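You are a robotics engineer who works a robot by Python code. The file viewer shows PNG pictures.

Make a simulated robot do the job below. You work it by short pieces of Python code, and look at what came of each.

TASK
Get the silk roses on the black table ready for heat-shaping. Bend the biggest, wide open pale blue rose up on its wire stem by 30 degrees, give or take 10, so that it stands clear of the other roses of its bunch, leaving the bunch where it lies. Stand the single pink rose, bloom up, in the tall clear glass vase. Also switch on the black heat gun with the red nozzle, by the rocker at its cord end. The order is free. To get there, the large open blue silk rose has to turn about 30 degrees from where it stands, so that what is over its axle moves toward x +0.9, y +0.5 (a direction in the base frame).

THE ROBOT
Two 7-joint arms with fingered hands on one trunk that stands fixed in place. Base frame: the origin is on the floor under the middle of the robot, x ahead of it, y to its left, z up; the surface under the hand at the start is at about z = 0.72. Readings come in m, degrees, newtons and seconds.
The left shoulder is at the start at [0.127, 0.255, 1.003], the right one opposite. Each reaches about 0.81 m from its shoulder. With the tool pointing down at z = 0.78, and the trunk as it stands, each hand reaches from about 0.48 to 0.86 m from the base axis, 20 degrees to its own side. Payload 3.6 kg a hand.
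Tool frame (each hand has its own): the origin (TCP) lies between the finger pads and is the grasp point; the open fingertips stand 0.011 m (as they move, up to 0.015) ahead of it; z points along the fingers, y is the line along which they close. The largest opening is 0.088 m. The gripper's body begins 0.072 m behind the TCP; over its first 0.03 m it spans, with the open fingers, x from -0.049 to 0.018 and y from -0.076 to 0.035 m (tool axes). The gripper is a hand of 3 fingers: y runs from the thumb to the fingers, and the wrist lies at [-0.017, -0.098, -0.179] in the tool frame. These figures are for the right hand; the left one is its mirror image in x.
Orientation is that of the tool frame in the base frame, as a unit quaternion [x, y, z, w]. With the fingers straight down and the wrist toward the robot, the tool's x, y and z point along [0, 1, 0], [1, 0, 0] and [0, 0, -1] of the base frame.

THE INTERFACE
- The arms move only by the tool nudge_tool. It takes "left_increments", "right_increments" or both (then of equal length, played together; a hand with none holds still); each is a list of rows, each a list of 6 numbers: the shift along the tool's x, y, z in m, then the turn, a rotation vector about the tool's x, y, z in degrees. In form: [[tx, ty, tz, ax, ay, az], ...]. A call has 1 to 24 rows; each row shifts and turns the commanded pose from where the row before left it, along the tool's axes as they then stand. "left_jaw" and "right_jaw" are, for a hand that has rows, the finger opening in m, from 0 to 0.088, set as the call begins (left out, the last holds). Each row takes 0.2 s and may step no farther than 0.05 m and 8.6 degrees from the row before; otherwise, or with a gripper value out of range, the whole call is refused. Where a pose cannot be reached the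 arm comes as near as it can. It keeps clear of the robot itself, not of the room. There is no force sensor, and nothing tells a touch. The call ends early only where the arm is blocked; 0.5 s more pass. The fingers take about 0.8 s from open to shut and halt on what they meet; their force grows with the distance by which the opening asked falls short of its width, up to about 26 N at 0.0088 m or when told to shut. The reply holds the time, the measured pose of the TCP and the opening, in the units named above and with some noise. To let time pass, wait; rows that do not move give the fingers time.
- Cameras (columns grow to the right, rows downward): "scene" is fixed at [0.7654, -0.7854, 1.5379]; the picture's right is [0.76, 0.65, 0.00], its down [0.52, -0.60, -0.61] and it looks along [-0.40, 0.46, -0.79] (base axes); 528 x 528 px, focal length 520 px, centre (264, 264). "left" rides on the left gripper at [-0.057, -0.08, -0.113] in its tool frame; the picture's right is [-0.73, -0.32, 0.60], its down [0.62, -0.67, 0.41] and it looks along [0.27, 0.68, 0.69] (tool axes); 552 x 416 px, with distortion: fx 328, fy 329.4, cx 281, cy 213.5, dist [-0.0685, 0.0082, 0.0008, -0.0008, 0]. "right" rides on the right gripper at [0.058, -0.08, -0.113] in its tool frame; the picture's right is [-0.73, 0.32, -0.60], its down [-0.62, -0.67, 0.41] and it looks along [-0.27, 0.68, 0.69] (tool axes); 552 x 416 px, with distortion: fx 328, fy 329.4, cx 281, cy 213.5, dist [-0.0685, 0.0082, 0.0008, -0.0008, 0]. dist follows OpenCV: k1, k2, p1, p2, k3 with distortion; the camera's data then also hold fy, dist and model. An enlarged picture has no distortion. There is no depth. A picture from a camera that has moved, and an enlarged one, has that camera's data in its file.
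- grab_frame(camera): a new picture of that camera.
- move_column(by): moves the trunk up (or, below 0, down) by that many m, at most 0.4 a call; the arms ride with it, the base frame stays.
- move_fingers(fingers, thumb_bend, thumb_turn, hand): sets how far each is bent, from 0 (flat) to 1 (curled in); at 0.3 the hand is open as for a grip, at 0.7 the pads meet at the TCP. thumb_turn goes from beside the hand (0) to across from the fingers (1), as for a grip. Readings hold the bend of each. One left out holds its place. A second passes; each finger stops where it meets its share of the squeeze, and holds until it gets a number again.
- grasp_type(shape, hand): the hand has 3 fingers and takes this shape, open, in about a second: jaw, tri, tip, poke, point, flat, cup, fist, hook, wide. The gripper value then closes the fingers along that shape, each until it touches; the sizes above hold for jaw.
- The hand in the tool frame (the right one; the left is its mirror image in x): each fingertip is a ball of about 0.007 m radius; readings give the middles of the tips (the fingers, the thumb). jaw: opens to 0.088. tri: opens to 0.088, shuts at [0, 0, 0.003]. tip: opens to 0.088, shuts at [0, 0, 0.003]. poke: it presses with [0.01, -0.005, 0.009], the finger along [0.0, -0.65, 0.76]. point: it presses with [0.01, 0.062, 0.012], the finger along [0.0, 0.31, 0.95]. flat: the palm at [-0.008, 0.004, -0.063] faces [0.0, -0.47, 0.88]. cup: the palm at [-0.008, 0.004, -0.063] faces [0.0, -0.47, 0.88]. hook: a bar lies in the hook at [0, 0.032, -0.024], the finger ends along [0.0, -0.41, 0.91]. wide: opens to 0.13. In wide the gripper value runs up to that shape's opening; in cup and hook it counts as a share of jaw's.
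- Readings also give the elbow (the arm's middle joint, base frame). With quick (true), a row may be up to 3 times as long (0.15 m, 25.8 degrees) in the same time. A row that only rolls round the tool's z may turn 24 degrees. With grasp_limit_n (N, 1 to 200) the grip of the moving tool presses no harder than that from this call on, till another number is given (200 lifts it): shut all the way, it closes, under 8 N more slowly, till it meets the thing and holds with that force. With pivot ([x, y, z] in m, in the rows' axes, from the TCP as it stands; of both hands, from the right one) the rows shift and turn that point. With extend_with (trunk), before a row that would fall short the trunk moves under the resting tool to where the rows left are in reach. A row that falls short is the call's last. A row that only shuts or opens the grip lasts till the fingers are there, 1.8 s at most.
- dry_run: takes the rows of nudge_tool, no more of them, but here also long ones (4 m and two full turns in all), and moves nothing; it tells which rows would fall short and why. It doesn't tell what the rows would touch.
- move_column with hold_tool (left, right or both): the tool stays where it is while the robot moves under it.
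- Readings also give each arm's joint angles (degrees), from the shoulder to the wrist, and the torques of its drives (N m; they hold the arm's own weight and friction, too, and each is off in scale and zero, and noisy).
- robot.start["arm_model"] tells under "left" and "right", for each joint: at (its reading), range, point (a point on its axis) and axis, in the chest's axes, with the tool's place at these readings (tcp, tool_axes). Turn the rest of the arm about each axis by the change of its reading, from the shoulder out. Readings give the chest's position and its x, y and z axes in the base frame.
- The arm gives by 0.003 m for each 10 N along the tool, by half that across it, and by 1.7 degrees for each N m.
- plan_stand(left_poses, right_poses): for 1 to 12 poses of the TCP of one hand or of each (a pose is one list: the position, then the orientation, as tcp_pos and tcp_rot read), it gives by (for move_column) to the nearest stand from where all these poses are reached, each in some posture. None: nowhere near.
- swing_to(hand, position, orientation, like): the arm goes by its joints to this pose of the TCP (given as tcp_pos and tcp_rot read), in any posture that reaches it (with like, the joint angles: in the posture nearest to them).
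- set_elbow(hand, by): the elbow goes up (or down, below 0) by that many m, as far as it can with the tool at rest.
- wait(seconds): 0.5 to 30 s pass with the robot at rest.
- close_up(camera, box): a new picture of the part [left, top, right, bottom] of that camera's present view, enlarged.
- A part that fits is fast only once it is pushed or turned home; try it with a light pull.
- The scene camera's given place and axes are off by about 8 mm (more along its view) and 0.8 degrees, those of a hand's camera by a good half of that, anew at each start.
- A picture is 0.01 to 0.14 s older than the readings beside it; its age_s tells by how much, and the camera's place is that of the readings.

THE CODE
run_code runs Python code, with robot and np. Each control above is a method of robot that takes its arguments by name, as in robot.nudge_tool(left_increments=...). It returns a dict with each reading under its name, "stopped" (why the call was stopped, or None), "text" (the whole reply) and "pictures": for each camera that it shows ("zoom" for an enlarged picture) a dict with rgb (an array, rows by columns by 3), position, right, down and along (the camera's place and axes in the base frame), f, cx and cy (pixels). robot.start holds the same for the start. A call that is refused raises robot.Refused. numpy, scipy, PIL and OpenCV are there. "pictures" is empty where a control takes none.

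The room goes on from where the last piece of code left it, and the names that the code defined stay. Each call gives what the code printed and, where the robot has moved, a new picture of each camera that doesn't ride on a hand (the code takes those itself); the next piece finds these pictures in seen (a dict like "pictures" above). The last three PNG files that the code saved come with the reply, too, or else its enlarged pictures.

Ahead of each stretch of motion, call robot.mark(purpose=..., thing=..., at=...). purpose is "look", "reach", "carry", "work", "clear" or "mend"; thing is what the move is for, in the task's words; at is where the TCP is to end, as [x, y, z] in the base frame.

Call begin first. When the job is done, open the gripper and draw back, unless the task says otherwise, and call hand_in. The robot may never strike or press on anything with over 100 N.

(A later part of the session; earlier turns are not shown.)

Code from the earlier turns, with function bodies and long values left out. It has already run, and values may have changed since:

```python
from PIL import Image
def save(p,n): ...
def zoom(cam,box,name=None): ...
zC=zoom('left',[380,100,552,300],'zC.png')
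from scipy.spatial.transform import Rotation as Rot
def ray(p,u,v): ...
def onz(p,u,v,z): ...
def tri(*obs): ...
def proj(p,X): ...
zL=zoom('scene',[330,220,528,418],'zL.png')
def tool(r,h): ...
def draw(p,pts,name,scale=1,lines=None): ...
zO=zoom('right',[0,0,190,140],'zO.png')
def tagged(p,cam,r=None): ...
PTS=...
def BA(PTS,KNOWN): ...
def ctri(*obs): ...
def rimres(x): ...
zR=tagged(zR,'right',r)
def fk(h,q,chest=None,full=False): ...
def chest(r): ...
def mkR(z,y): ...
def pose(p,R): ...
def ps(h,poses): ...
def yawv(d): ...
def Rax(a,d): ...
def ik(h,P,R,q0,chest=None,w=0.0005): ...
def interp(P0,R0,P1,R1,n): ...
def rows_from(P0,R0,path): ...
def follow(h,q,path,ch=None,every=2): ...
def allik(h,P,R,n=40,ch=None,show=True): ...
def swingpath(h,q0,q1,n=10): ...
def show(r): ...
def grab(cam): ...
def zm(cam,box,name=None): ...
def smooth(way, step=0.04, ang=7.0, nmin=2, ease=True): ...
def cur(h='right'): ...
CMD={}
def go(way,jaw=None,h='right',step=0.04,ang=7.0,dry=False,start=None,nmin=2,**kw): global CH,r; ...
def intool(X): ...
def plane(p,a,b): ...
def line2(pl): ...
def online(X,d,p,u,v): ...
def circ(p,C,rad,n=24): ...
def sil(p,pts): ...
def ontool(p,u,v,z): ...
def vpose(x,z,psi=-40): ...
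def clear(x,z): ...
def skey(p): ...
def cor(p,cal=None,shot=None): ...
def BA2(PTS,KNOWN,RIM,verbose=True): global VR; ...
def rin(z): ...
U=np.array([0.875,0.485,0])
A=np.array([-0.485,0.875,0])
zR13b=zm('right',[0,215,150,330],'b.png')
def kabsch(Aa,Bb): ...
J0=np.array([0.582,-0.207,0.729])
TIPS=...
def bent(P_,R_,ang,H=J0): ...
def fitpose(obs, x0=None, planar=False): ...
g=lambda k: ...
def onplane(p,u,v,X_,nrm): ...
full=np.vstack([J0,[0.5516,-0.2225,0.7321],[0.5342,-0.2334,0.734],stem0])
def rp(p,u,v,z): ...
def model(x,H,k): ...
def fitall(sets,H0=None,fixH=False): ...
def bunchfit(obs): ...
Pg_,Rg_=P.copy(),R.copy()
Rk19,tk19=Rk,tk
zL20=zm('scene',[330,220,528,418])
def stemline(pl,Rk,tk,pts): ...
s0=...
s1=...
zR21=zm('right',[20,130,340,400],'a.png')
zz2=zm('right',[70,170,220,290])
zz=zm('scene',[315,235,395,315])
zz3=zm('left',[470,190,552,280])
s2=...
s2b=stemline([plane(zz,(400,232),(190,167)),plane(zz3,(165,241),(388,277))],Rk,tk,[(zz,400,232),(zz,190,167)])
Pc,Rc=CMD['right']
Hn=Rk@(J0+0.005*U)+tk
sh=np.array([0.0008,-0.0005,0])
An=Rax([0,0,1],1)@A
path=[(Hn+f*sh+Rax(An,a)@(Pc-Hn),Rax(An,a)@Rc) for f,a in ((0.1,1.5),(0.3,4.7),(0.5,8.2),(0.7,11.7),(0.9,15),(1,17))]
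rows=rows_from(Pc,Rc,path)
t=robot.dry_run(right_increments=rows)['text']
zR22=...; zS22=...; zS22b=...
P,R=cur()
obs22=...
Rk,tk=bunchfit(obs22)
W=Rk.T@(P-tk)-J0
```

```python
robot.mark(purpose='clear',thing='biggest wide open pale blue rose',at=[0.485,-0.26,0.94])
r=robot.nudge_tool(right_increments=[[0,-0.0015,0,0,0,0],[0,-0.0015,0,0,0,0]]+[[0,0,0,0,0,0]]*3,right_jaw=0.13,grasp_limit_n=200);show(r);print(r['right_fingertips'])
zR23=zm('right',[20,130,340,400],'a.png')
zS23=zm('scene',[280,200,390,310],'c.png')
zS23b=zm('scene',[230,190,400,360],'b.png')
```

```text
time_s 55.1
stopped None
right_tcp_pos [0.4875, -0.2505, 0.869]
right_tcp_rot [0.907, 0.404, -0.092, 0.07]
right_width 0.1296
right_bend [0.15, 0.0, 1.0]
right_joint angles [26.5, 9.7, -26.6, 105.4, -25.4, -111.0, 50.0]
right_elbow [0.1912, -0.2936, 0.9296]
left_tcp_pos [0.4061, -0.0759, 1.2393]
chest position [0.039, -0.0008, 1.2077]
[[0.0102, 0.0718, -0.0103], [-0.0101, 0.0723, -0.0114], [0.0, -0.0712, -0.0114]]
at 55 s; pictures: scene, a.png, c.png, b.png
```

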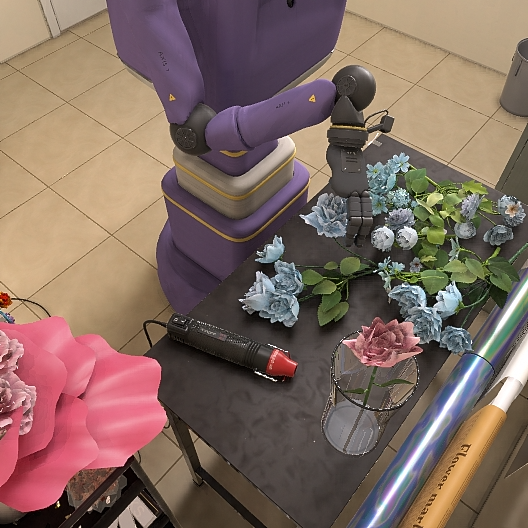

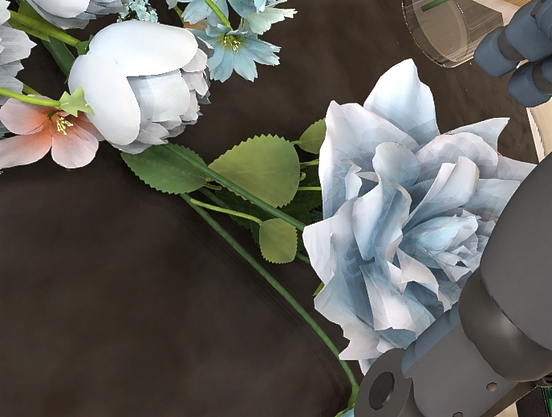

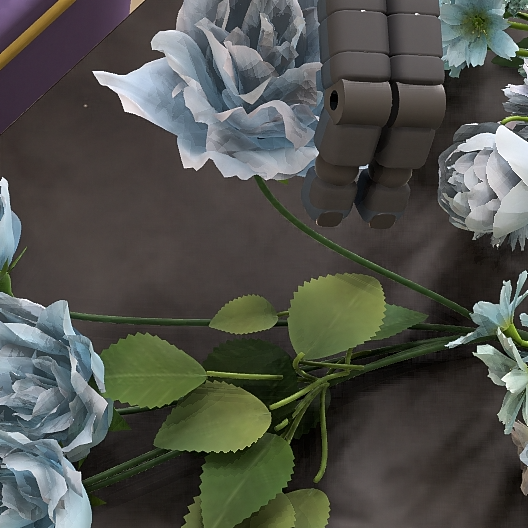

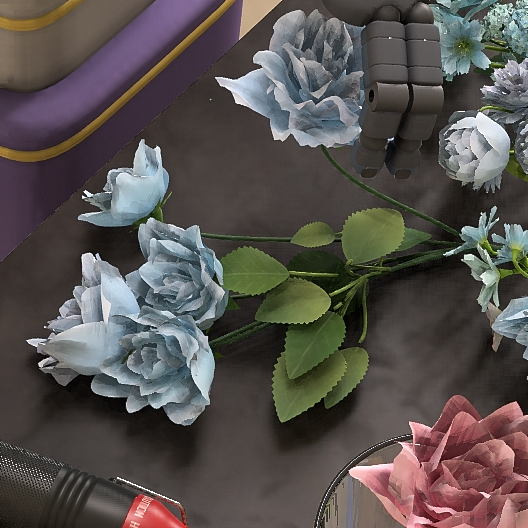

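```python
P,R=cur()
obs23=[('Atip',zR23,207,166),('Atip',zS23,381,283),('Abase',zS23,299,355),('Dtip',zR23,120,153),('Dtip',zS23,428,317),('Sbase',zR23,263,222),('Sbase',zS23,277,315),('Btip',zS23b,281,423),('Pend',zS23,283,377),('Pend',zR23,299,188),('Cbase',zS23,206,373),('Stip',zS23,208,326),('bud',zS23b,78,217)]
Rk,tk=bunchfit(obs23)
s4=stemline([plane(zS23,(465,311),(350,254)),plane(zR23,(190,158),(300,226))],Rk,tk,[(zS23,465,311),(zR23,190,158),(zS23,350,254),(zR23,300,226)])
rosetips=(J0+(TIPS-J0)@Rax(A,30).T)@Rk.T+tk;print(rosetips.round(3),'in tool',((rosetips-P)@R).round(3))
KI=ctri(*PTS['I'])[0];KO=ctri(*PTS['O'])[0];print(KI,KO)
RK=mkR([0,0,-1],yawv(-10))
TIP=np.array([0.01,-0.005,0.009])
PK=KI+[0.001,0,0.05]-RK@TIP
Rh=interp(P,R,P,RK,10)
way=[(P-0.062*R[:,2],Rh[0][1]),(np.array([0.455,-0.33,0.95]),Rh[4][1]),(PK+[0.008,0.03,0.065],Rh[8][1]),(PK,RK)]
pp=go(way,dry=True,step=0.036,start=(P,R))
for Pi,Ri in pp: print(Pi.round(3),(Pi+np.array(r['right_fingertips'])@Ri.T).round(3).tolist())
q=follow('right',r['right_joint angles'],pp+[(PK-[0,0,0.06],RK)])
```

```text
bunch rot u,a,z -0.3 0.1 4.5 J shift [-0.0097  0.0079 -0.0003] res [ 0.2  2.5 -1.1 -1.8  0.8  0.8  1.8 -0.1  0.6  0.4  0.7  0.8  0.7  0.3  0.1 -0.5 -0.5  0.2 -1.   0.4  0.4  0.8  1.2 -0.5  0.6 -0.2]
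[[-0.0159, 0.0021, 0.0147], [-0.0442, -0.0001, 0.0342], [-0.0655, -0.0017, 0.0489], [-0.0905, -0.0036, 0.0661]] slope 34.6
[[ 0.523 -0.22   0.864]
 [ 0.543 -0.254  0.865]
 [ 0.515 -0.297  0.872]
 [ 0.493 -0.311  0.873]
 [ 0.466 -0.293  0.875]
 [ 0.44  -0.275  0.872]
 [ 0.434 -0.233  0.871]
 [ 0.44  -0.225  0.869]
 [ 0.467 -0.203  0.866]
 [ 0.486 -0.208  0.857]] in tool [[ 0.046  0.006 -0.006]
 [ 0.035  0.044 -0.002]
 [-0.016  0.052  0.003]
 [-0.04   0.044  0.007]
 [-0.046  0.012  0.005]
 [-0.049 -0.019  0.007]
 [-0.023 -0.051  0.001]
 [-0.013 -0.053  0.   ]
 [ 0.021 -0.046 -0.004]
 [ 0.032 -0.029  0.004]]
[ 0.3785 -0.5374  0.7736] [ 0.3671 -0.5412  0.7705]
14 every row is in reach
right fingertips at the last pose, as now bent (base frame): [[0.456, -0.55, 0.843], [0.452, -0.57, 0.843], [0.312, -0.535, 0.844]]
[ 0.491 -0.243  0.888] [[0.553, -0.281, 0.9], [0.54, -0.296, 0.905], [0.439, -0.195, 0.896]]
[ 0.494 -0.238  0.922] [[0.557, -0.274, 0.934], [0.545, -0.289, 0.939], [0.44, -0.191, 0.93]]
[ 0.486 -0.256  0.94 ] [[0.552, -0.287, 0.951], [0.541, -0.303, 0.956], [0.428, -0.215, 0.95]]
[ 0.472 -0.288  0.947] [[0.54, -0.314, 0.957], [0.53, -0.332, 0.961], [0.412, -0.25, 0.957]]
[ 0.459 -0.32   0.95 ] [[0.528, -0.342, 0.96], [0.519, -0.36, 0.963], [0.396, -0.286, 0.96]]
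[ 0.447 -0.352  0.949] [[0.517, -0.372, 0.959], [0.509, -0.39, 0.962], [0.382, -0.322, 0.96]]
[ 0.435 -0.385  0.945] [[0.505, -0.402, 0.955], [0.498, -0.421, 0.958], [0.369, -0.356, 0.956]]
[ 0.423 -0.417  0.939] [[0.494, -0.432, 0.949], [0.488, -0.451, 0.952], [0.357, -0.391, 0.95]]
[ 0.413 -0.449  0.931] [[0.484, -0.461, 0.94], [0.478, -0.481, 0.943], [0.345, -0.425, 0.942]]
[ 0.402 -0.48   0.919] [[0.474, -0.49, 0.929], [0.469, -0.51, 0.931], [0.334, -0.459, 0.931]]
[ 0.393 -0.51   0.904] [[0.465, -0.517, 0.914], [0.461, -0.537, 0.915], [0.324, -0.492, 0.915]]
[ 0.387 -0.532  0.878] [[0.459, -0.537, 0.888], [0.455, -0.557, 0.89], [0.317, -0.517, 0.89]]
[ 0.384 -0.544  0.846] [[0.456, -0.547, 0.856], [0.453, -0.567, 0.857], [0.314, -0.531, 0.857]]
[ 0.383 -0.548  0.833] [[0.455, -0.551, 0.843], [0.452, -0.571, 0.844], [0.313, -0.536, 0.844]]
0 [  29.    9.  -26.  106.  -25. -113.   48.] 0.0 0.0 elbow [ 0.2  -0.29  0.93] wrist [ 0.43 -0.16  1.06]
2 [  29.    8.  -19.  115.  -23. -115.   34.] 0.0 0.0 elbow [ 0.21 -0.29  0.93] wrist [ 0.41 -0.19  1.12]
4 [  23.   15.   -6.  126.   -9. -112.   25.] 0.0 0.0 elbow [ 0.17 -0.33  0.93] wrist [ 0.37 -0.27  1.13]
6 [  15.   21.    9.  129.    5. -106.   17.] 0.0 0.0 elbow [ 0.13 -0.37  0.93] wrist [ 0.34 -0.35  1.12]
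8 [  8.  24.  23. 125.  18. -98.   7.] 0.0 0.0 elbow [ 0.1  -0.39  0.93] wrist [ 0.32 -0.42  1.11]
10 [  2.  26.  35. 117.  30. -89.  -5.] 0.0 0.0 elbow [ 0.07 -0.4   0.93] wrist [ 0.3  -0.5   1.08]
12 [ -1.  25.  38. 105.  36. -78. -16.] 0.0 0.0 elbow [ 0.05 -0.4   0.93] wrist [ 0.28 -0.54  1.02]
14 [ -2.  22.  36.  94.  36. -67. -24.] 0.0 0.0 elbow [ 0.05 -0.39  0.92] wrist [ 0.28 -0.55  0.95]
at 55 s; pictures: scene
```

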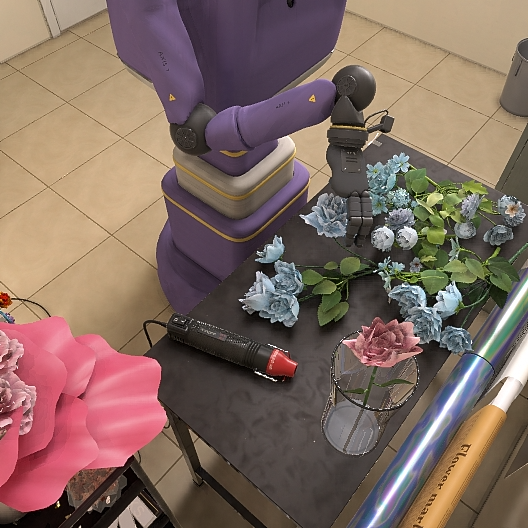

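```python
robot.mark(purpose='reach',thing="heat gun's rocker",at=[float(x) for x in KI-RK@TIP])
pp=go(way,step=0.036)
r=robot.grasp_type(shape='poke',hand='right');show(r);print(r['right_fingertips'])
P,R=cur();R24=grab('right');draw(cor(R24),np.array([KI,KO,P+R@TIP]),'a.png',2)
zK1=zm('scene',[140,250,240,350]);draw(cor(zK1),np.array([KI,KO,P+R@TIP]),'b.png',2,lines=[circ(zK1,P+R@np.array(r['right_fingertips'][0]),0.007)])
zS24=zm('scene',[230,170,420,360],'c.png')
```

```text
rows 14 t 59.1 stopped None pos [ 0.3832 -0.5482  0.8307] err [ 0.0005 -0.0001 -0.0019] ang 0.28 w 0.1301 q [-2.6, 25.3, 38.0, 104.1, 37.7, -75.9, -17.0] elbow [0.0407, -0.4051, 0.9296]
time_s 60.7
stopped None
right_tcp_pos [0.3834, -0.5484, 0.831]
right_tcp_rot [0.767, 0.641, 0.001, -0.001]
right_width 0.0001
right_bend [0.69, 0.84, 0.23]
right_joint angles [-2.5, 25.3, 38.0, 104.1, 37.7, -75.9, -17.0]
right_elbow [0.0407, -0.4051, 0.9296]
left_tcp_pos [0.4061, -0.0764, 1.2393]
chest position [0.0388, -0.0012, 1.2076]
[[0.0107, 0.0066, 0.0067], [-0.0101, 0.0058, 0.0067], [0.0296, 0.0441, -0.037]]
at 61 s; pictures: scene, a.png, b.png, c.png
```

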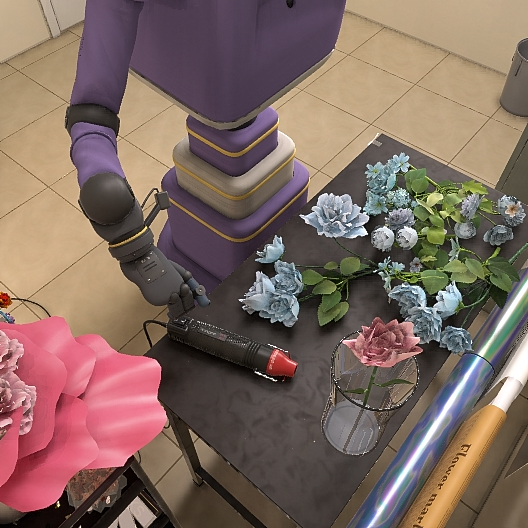

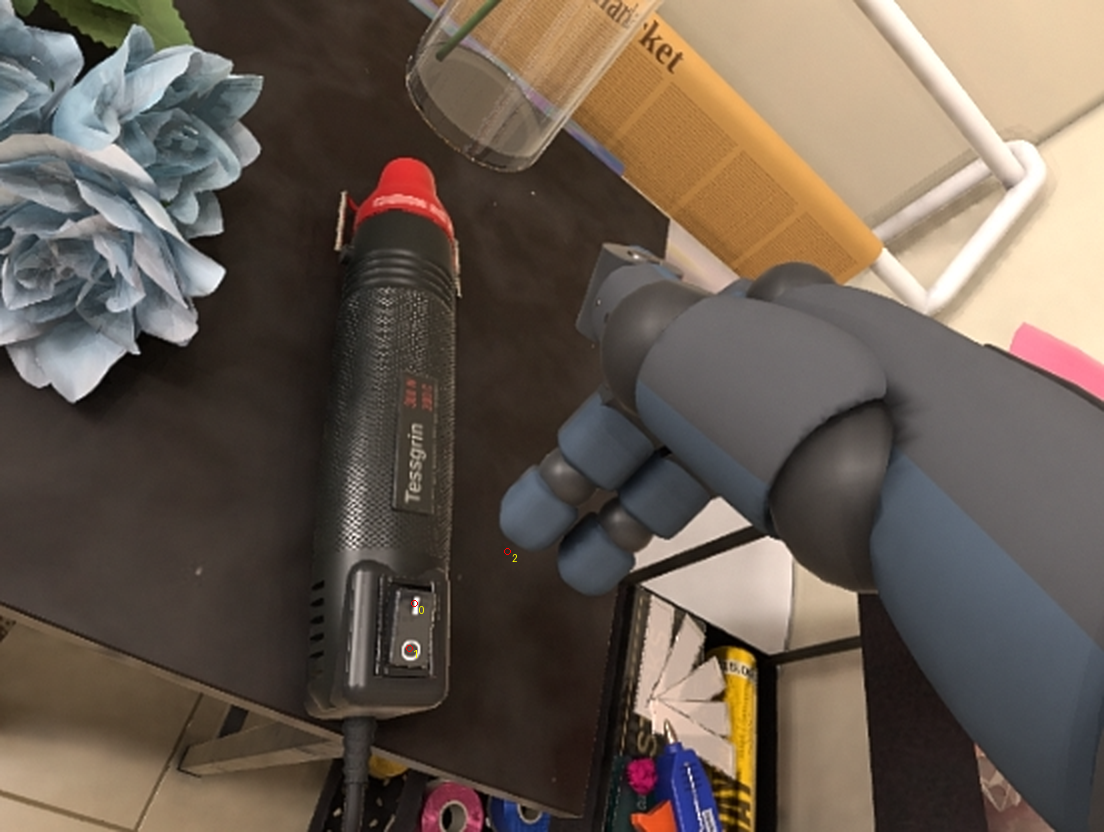

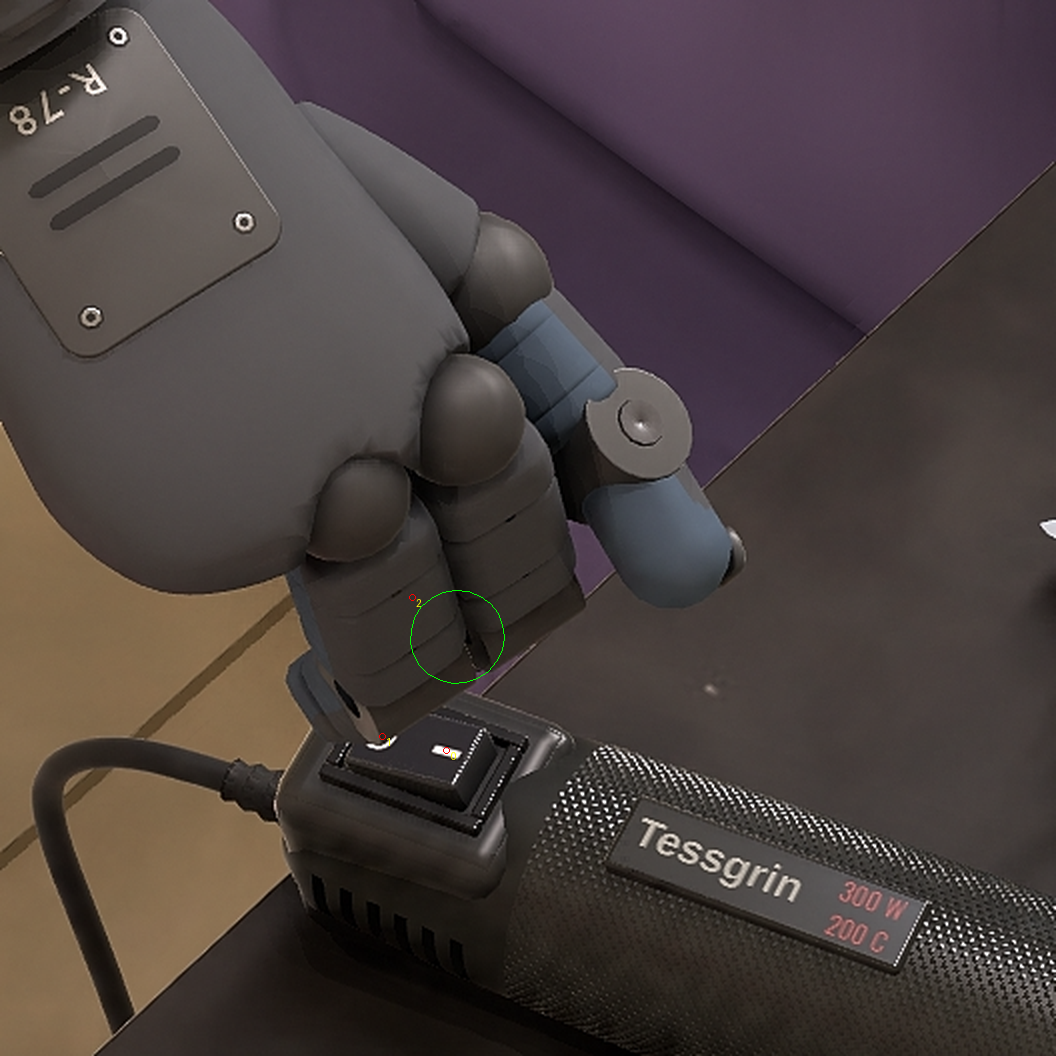

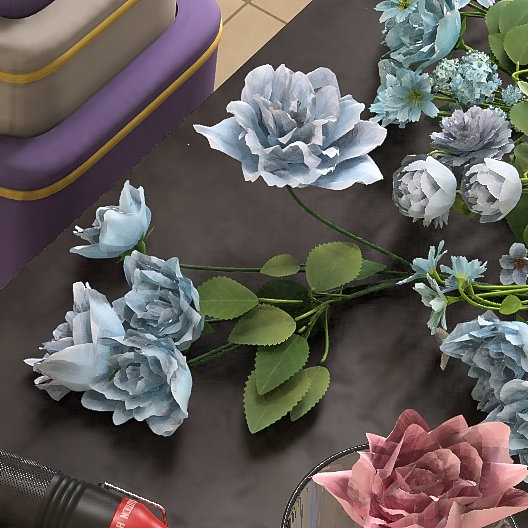

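```python
P,R=cur();T=P+np.array(r['right_fingertips'])@R.T
zK2=zm('right',[160,210,340,370]);draw(cor(zK2),np.array([KI,KO]),'a.png',2,lines=[circ(zK2,t,0.007) for t in T[:2]])
zK3=zm('right',[180,275,240,350],'b.png')
```

```text
at 61 s; pictures: a.png, b.png
```

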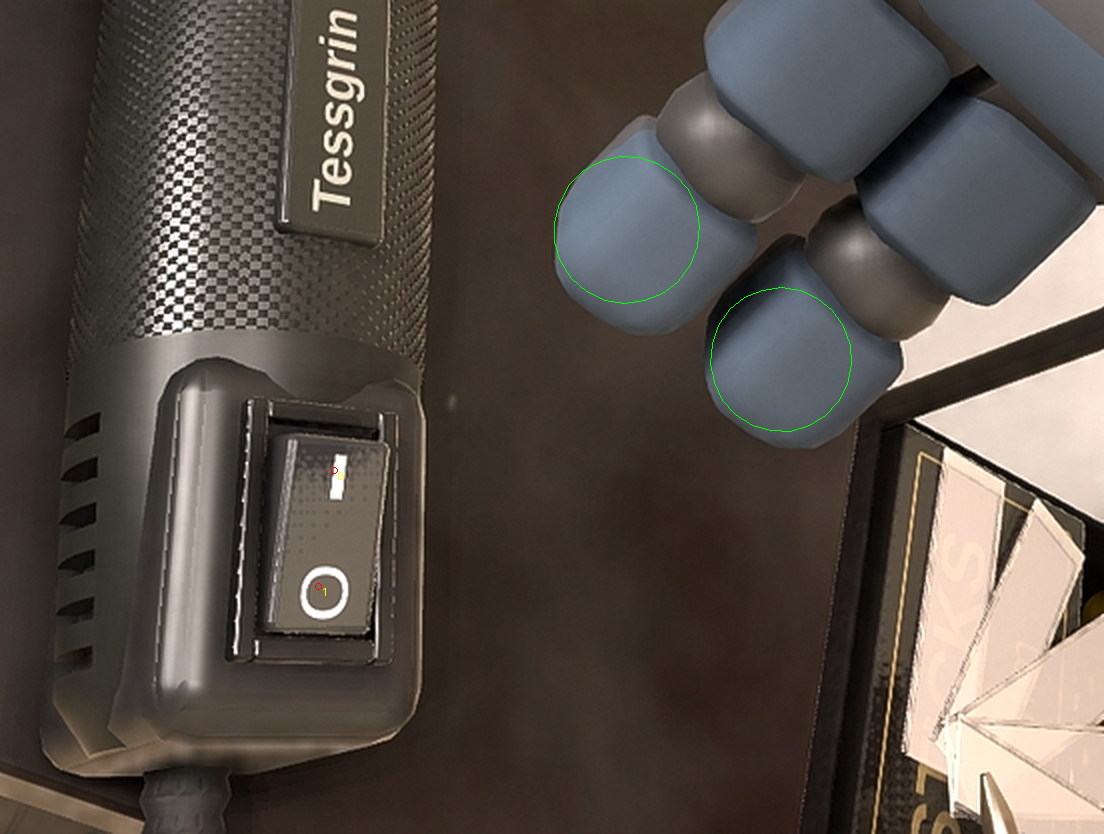

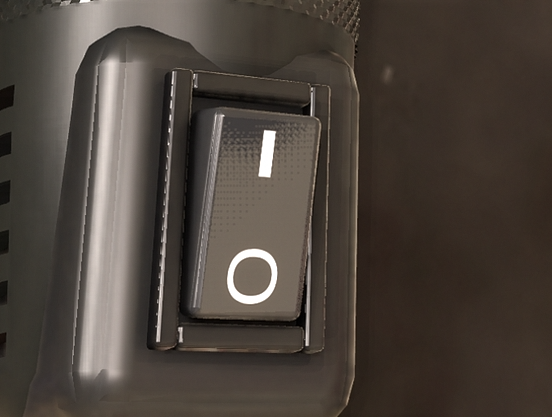

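```python
RK2=RK@Rot.from_rotvec(np.radians([0,-14,0])).as_matrix()
ball=np.array([0.0103,0.0055,0.0062])
KT=KI+np.array([0.0003,-0.0003,0])
go([(KT+[0,0,0.019]-RK2@ball,RK2)],step=0.015,ang=5.5)
P,R=cur();T=P+np.array(r['right_fingertips'])@R.T;print(r['right_fingertips'],T-KI,r['right_joint torques'])
zK2=zm('right',[190,200,340,340]);draw(cor(zK2),np.array([KI,KO]),'a.png',2,lines=[circ(zK2,t,0.007) for t in T[:2]])
zK1=zm('scene',[150,280,220,350]);draw(cor(zK1),np.array([KI,KO]),'b.png',2,lines=[circ(zK1,t,0.007) for t in T[:2]])
```

```text
rows 4 t 61.9 stopped None pos [ 0.3722 -0.5438  0.8011] err [0.0003 0.0013 0.    ] ang 0.27 w 0.0001 q [-7.0, 21.1, 32.2, 108.4, 21.7, -67.7, -16.7] elbow [0.02, -0.3821, 0.9222]
[[0.0099, -0.0004, 0.0032], [-0.0098, 0.0001, 0.0024], [0.027, 0.0442, -0.0373]] [[-0.0051  0.0023  0.022 ]
 [-0.0079 -0.0164  0.0276]
 [ 0.0432  0.0207  0.0574]] [3.07, 6.27, 2.49, 5.28, 0.15, 0.65, 0.11]
at 62 s; pictures: scene, a.png, b.png
```

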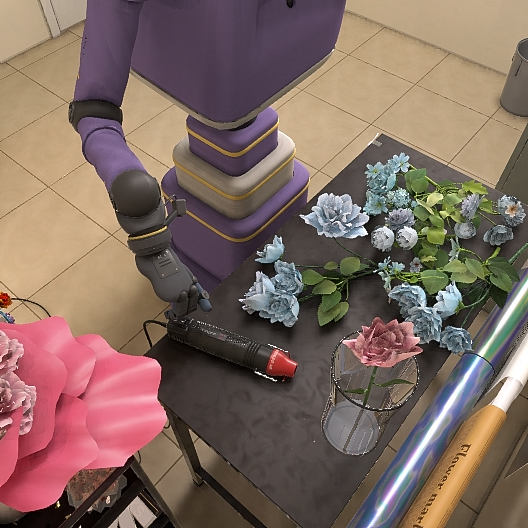

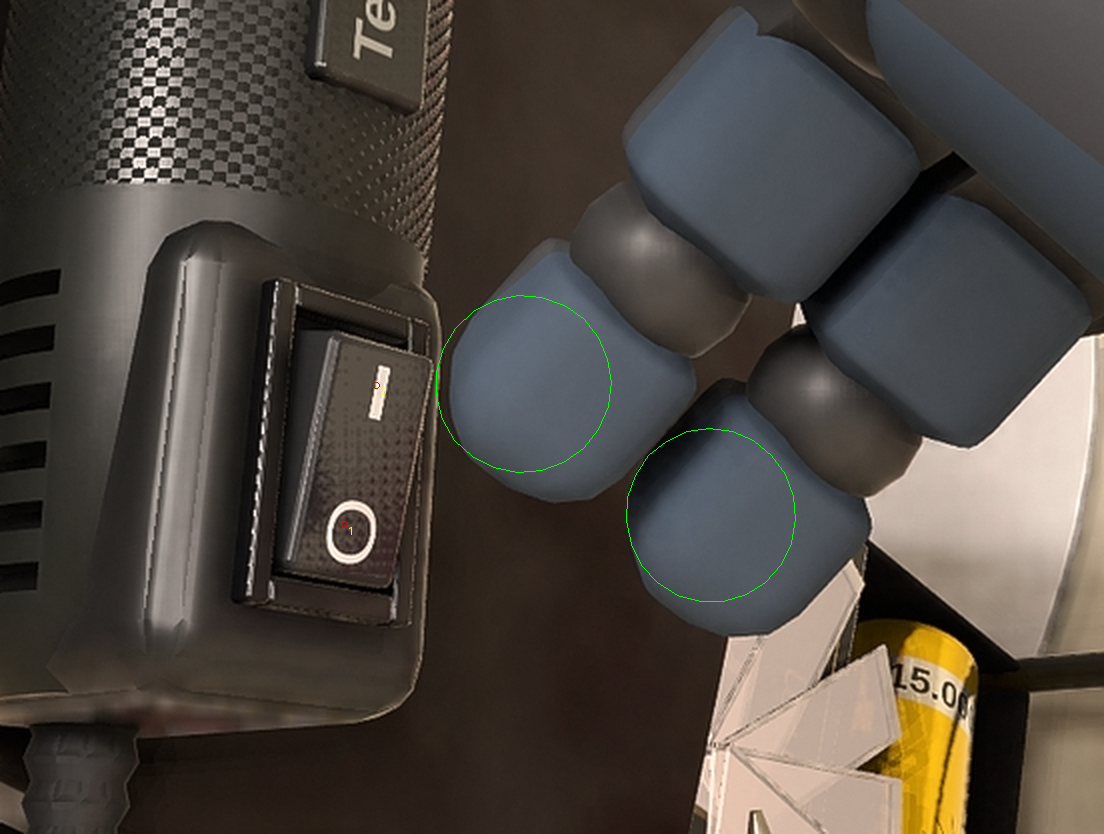

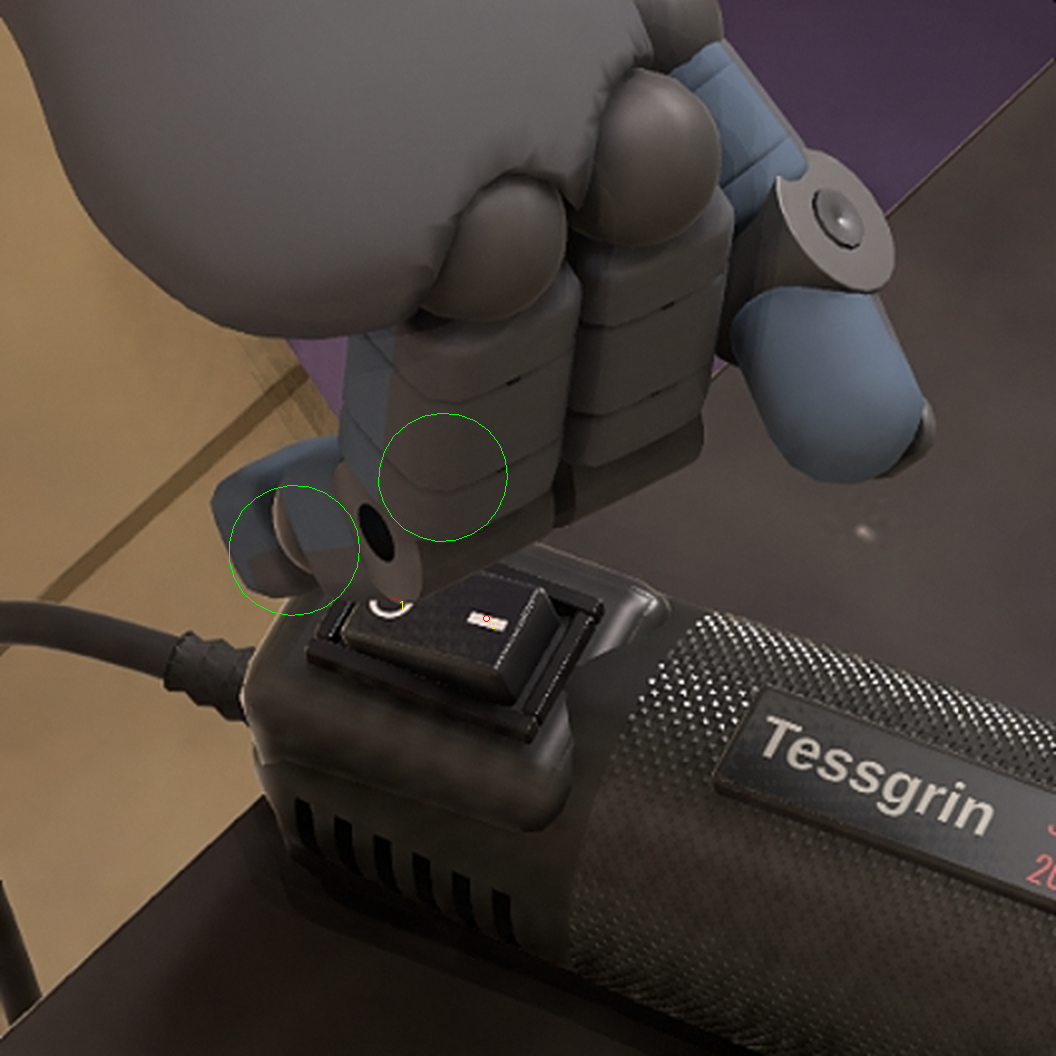

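```python
Pc,Rc=CMD['right'];dxy=np.array([0.0060,-0.0022,0])
path=[(Pc+dxy*0.7+[0,0,-0.005],Rc),(Pc+dxy+[0,0,-0.011],Rc),(Pc+dxy+[0,0,-0.015],Rc),(Pc+dxy+[0,0,-0.0185],Rc),(Pc+dxy+[0,0,-0.0215],Rc)]
robot.mark(purpose='work',thing="heat gun's rocker",at=[float(x) for x in path[-1][0]])
r=robot.nudge_tool(right_increments=rows_from(Pc,Rc,path));CMD['right']=path[-1];show(r)
P,R=cur();T=P+np.array(r['right_fingertips'])@R.T;print(P-path[-1][0],r['right_fingertips'],T-KI,r['right_joint torques'])
zK2=zm('right',[190,200,340,340],'a.png')
zK1=zm('scene',[150,280,238,368],'b.png')
```

```text
time_s 63.3
stopped None
right_tcp_pos [0.3792, -0.5462, 0.7826]
right_tcp_rot [0.759, 0.64, -0.09, 0.081]
right_width 0.0001
right_bend [0.73, 0.92, 0.25]
right_joint angles [-5.8, 20.8, 30.8, 103.9, 21.2, -63.9, -17.5]
right_elbow [0.0224, -0.3803, 0.9198]
left_tcp_pos [0.406, -0.076, 1.2393]
chest position [0.0385, -0.0006, 1.2077]
[0.0013 0.0011 0.003 ] [[0.0099, -0.0011, 0.003], [-0.0089, -0.0006, 0.0027], [0.027, 0.0442, -0.0373]] [[ 0.0012  0.0001  0.0037]
 [-0.0014 -0.0179  0.0085]
 [ 0.05    0.0185  0.0391]] [1.89, 5.86, 1.99, 3.4, -0.05, 0.03, 0.03]
at 63 s; pictures: scene, a.png, b.png
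```

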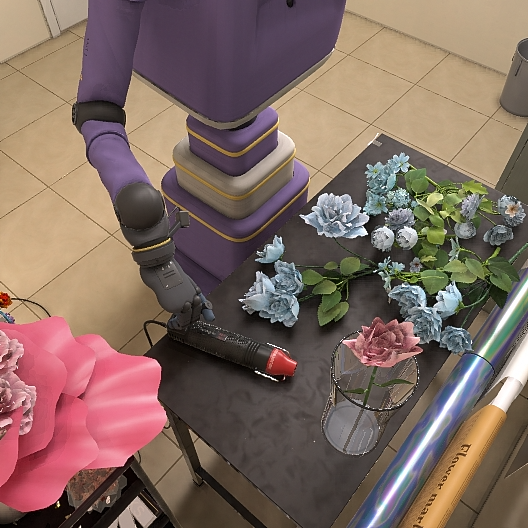

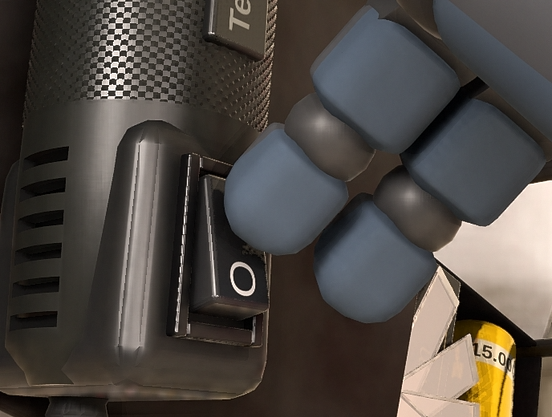

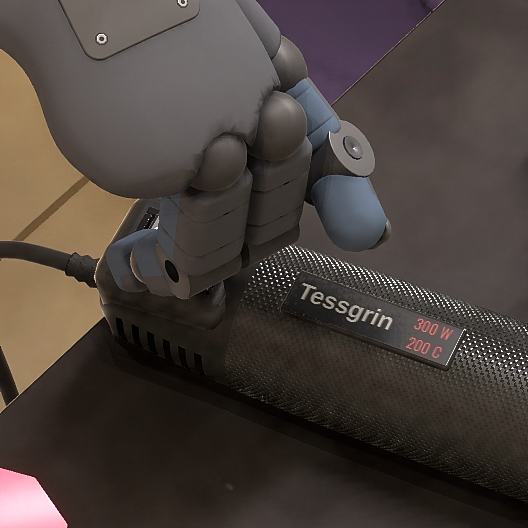

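```python
Pc,Rc=CMD['right']
ENDP=np.array([0.37,-0.52,0.915])
robot.mark(purpose='clear',thing="heat gun's rocker",at=[float(x) for x in ENDP])
Rh=interp(Pc,Rc,Pc,RK,4)
path=[(Pc+[0,0,0.004],Rc),(Pc+[0,0,0.012],Rc),(Pc+[0,0.001,0.035],Rc),(Pc+[-0.002,0.007,0.068],Rh[0][1]),(Pc+[-0.005,0.016,0.102],Rh[1][1]),(ENDP-[-0.001,0.003,0.01],Rh[2][1]),(ENDP,Rh[3][1])]
r=robot.nudge_tool(right_increments=rows_from(Pc,Rc,path));CMD['right']=path[-1]
r=robot.grasp_type(shape='jaw',hand='right');show(r)
zK1=zm('scene',[140,285,240,385],'a.png')
R25=grab('right');uv=proj(cor(R25),KI)[0];print(uv)
zK2=zm('right',[int(uv[0])-45,int(min(uv[1],370))-40,int(uv[0])+45,int(min(uv[1],370))+45],'b.png')
zS25=zm('scene',[220,170,500,450],'c.png')
```

```text
time_s 66.3
stopped None
right_tcp_pos [0.3698, -0.5198, 0.9165]
right_tcp_rot [0.764, 0.645, 0.0, -0.001]
right_width 0.0829
right_bend [0.32, 0.34, 0.94]
right_joint angles [-0.7, 27.3, 41.3, 119.0, 39.0, -92.0, -9.4]
right_elbow [0.0468, -0.4142, 0.939]
left_tcp_pos [0.4061, -0.0764, 1.2393]
chest position [0.0384, -0.0014, 1.2077]
[194.8062 324.0607]
at 66 s; pictures: scene, a.png, b.png, c.png
```

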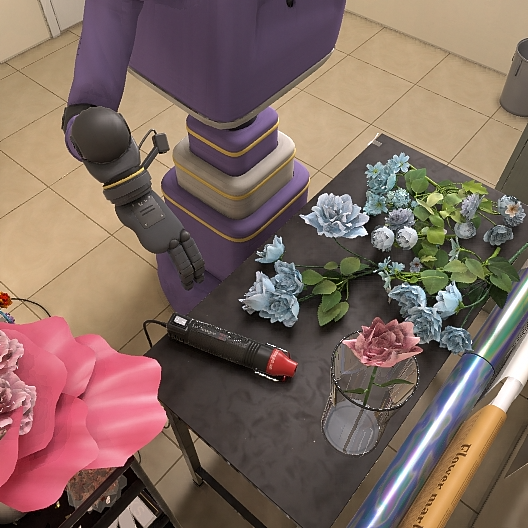

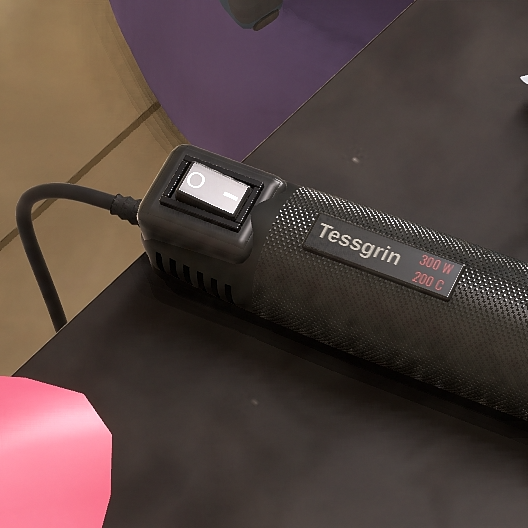

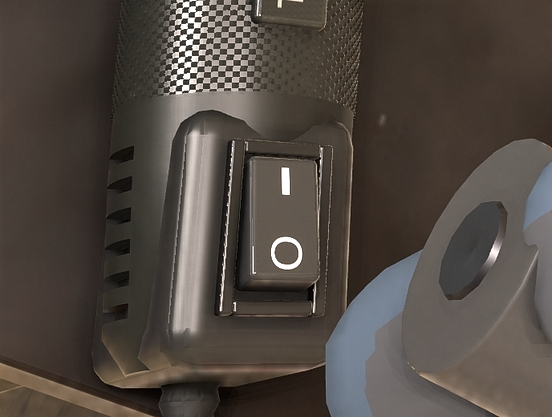

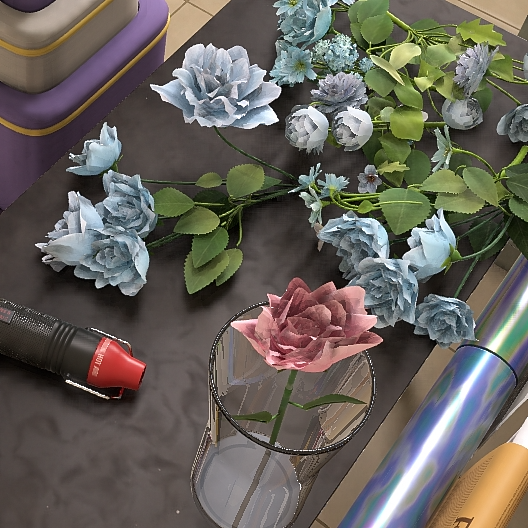

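```python
zS26=zm('scene',[280,200,390,310]);draw(cor(zS26),None,'a.png',1,lines=[(J0+(full-J0)@Rax(A,30).T)@Rk.T+tk])
print('stem pixels unchanged since release:',np.abs(np.asarray(zS26['rgb'],float)-np.asarray(zS23['rgb'],float))[235:330,330:470].mean())
zL26=zm('left',[370,140,510,270],'b.png')
zS27=zm('scene',[365,225,475,335],'c.png')
```

```text
stem pixels unchanged since release: 2.150125313283208
at 66 s; pictures: a.png, b.png, c.png
```

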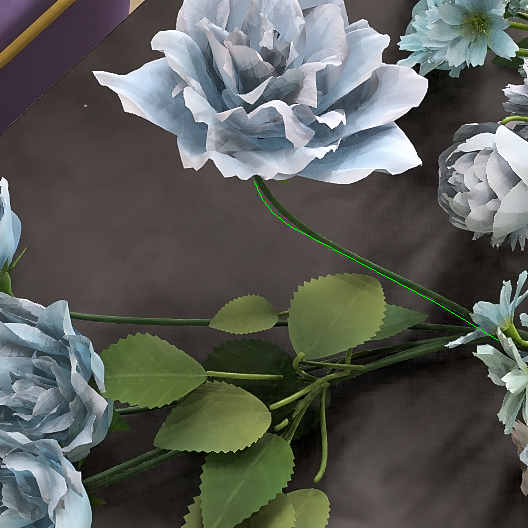

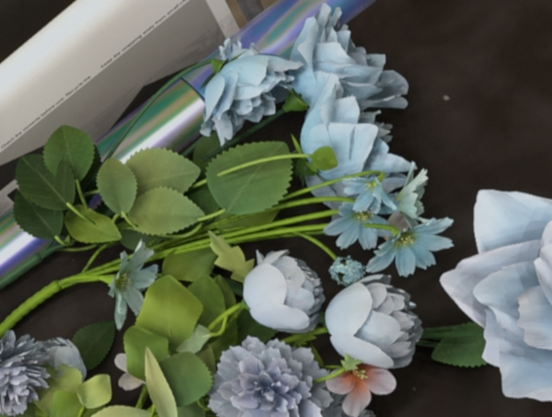

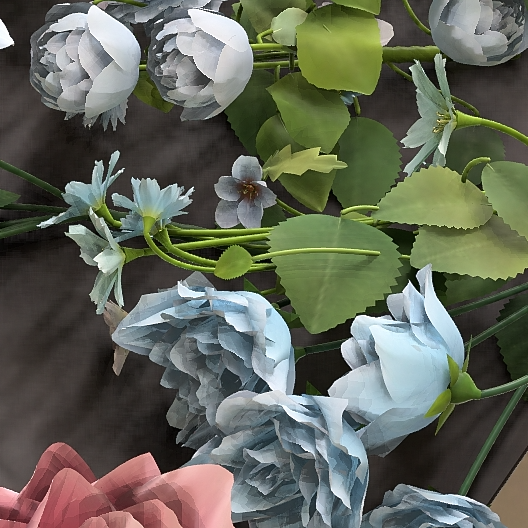

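```python
SP=dict(d3=ctri((zC,278,108),(zO,236,292)),d5=ctri((zC,252,96),(zO,266,275)),d6=ctri((zC,258,62),(zO,296,268)),d4=ctri((zC,64,151),(zO,177,80),(zL,354,87)),pur=ctri((zO,208,228),(zL,230,120)),gd=ctri((zO,284,320),(zL,153,137)))
for k,v in SP.items(): print(k,*v)
S_={k:v[0] for k,v in SP.items()};S_['end']=rp(zL,462,78,0.728)
for k in S_: print(k,proj(cor(zL),S_[k]))
obsS=[(S_['d3'],zL26,405,240),(S_['d5'],zL26,360,216),(S_['d6'],zL26,372,185),(S_['d6'],zS27,148,214),(S_['d4'],zL26,124,281),(S_['d4'],zS27,443,121),(S_['pur'],zS27,247,192),(S_['end'],zL20,448,76),(S_['gd'],zS27,115,255),(S_['d3'],zS27,95,200)]
Rs_,ts_,e=fitpose(obsS);rv=Rot.from_matrix(Rs_).as_rotvec(degrees=True);print(rv,np.linalg.norm(rv),e)
for k in S_: print(k,(Rs_@S_[k]+ts_-S_[k]).round(3))
save(zC,'a.png');save(zO,'b.png')
```

```text
d3 [ 0.5783 -0.2228  0.7949] [0. 0.]
d5 [ 0.6016 -0.2204  0.7897] [0.0006 0.0006]
d6 [ 0.6037 -0.2326  0.8076] [0.0004 0.0004]
d4 [ 0.6739 -0.1108  0.7828] [0.0008 0.0003 0.0007]
pur [ 0.6199 -0.1772  0.7678] [0.0009 0.0009]
gd [ 0.5912 -0.2394  0.7858] [0.0016 0.0016]
d3 [[150.368 105.094]]
d5 [[180.9887 125.5421]]
d6 [[179.548  122.5652]]
d4 [[354.8761  86.729 ]]
pur [[230.798  119.0496]]
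gd [[151.0959 138.6576]]
end [[461.8586  78.0197]]
[ -8.5671 -15.3111   8.0229] 19.292260029821982 [-0.9 -0.5  1.1 -0.2  0.1  3.   1.2 -2.8 -0.9 -0.4  1.8 -0.1 -0.7  9.4 -0.7 -0.3 -1.9  0.1 -0.1  0.5]
d3 [ 0.004 -0.01  -0.009]
d5 [ 0.004 -0.007 -0.003]
d6 [ 0.001 -0.004 -0.001]
d4 [-0.01   0.002 -0.003]
pur [ 0.005 -0.007 -0.004]
gd [ 0.008 -0.008 -0.002]
end [-0.01   0.    -0.005]
at 66 s; pictures: a.png, b.png
```

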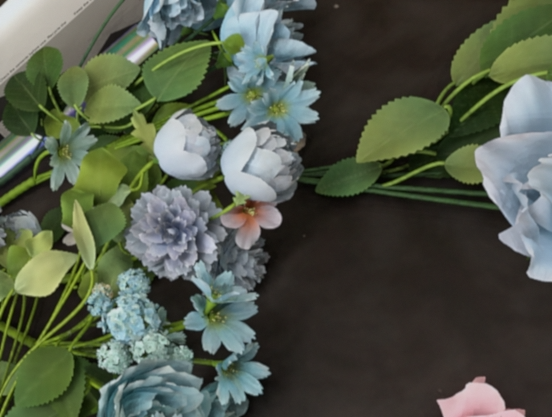

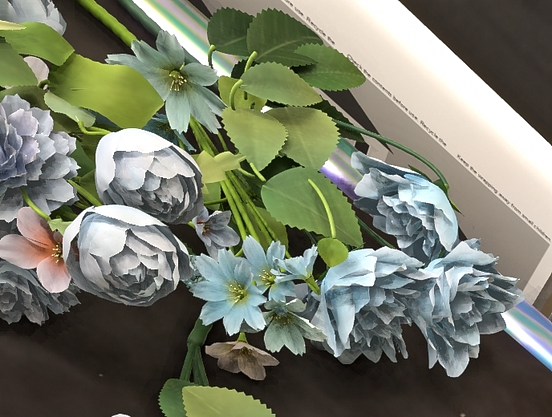

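```python
print('d3 now',ctri((zL26,405,240),(zR23,231,43),(zR21,211,5)))
print('d4 now',ctri((zL26,124,281),(zS27,443,121)))
print('d6 now',ctri((zL26,372,185),(zS27,148,214)))
S_['brown']=ctri((zR,256,67),(zR13b,105,55))[0];print(ctri((zR,256,67),(zR13b,105,55)))
obsS=[(S_['d3'],zL26,405,240),(S_['d3'],zR23,231,43),(S_['d5'],zL26,360,216),(S_['d6'],zL26,372,185),(S_['d6'],zS27,148,214),(S_['d4'],zL26,124,281),(S_['d4'],zS27,443,121),(S_['end'],zL20,448,76),(S_['gd'],zS27,112,255)]
Rs_,ts_,e=fitpose(obsS);rv=Rot.from_matrix(Rs_).as_rotvec(degrees=True);print(rv,np.linalg.norm(rv),e)
for k in S_: print(k,(Rs_@S_[k]+ts_-S_[k]).round(3))
a_=np.asarray(zL['rgb']).astype(np.uint8)[20:220,100:480];b_=np.asarray(zm('scene',[330,220,528,418])['rgb']).astype(np.uint8)[20:220,100:480]
Image.fromarray(np.vstack([a_,b_])).resize((1140,1200),Image.LANCZOS).save('a.png')
```

```text
d3 now (array([ 0.5812, -0.2324,  0.7877]), array([0.0001, 0.0005, 0.0005]))
d4 now (array([ 0.6631, -0.1098,  0.7799]), array([0.0004, 0.0004]))
d6 now (array([ 0.6061, -0.2388,  0.806 ]), array([0.0011, 0.0011]))
(array([ 0.5901, -0.2256,  0.736 ]), array([0.0003, 0.0003]))
[ -8.9376 -16.4724   8.3497] 20.516766833562308 [-0.3 -0.6 -0.5 -0.5  1.5 -0.3  0.7  3.2  0.8 -2.1 -0.4 -0.1  1.3  0.1 -0.6 -0.1 -0.8  1.2]
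d3 [ 0.005 -0.01  -0.01 ]
d5 [ 0.005 -0.007 -0.004]
d6 [ 0.001 -0.004 -0.002]
d4 [-0.01   0.001 -0.003]
pur [ 0.005 -0.008 -0.005]
gd [ 0.009 -0.009 -0.003]
end [-0.009  0.    -0.005]
brown [ 0.022 -0.016 -0.003]
at 66 s; pictures: a.png
```

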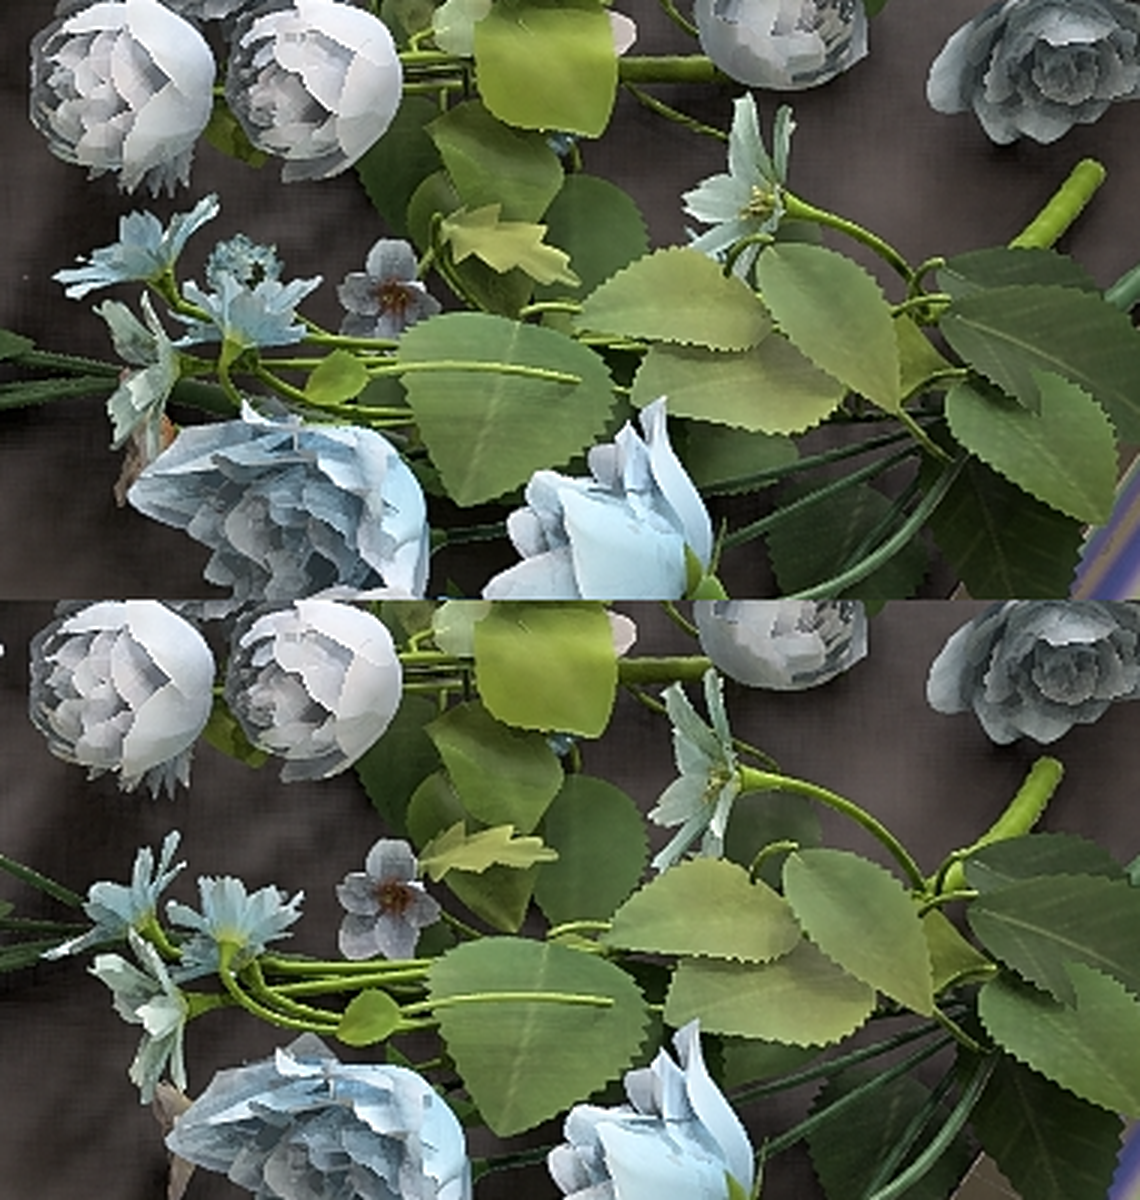

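Request:
hand_in()

```text
Handed in.
```

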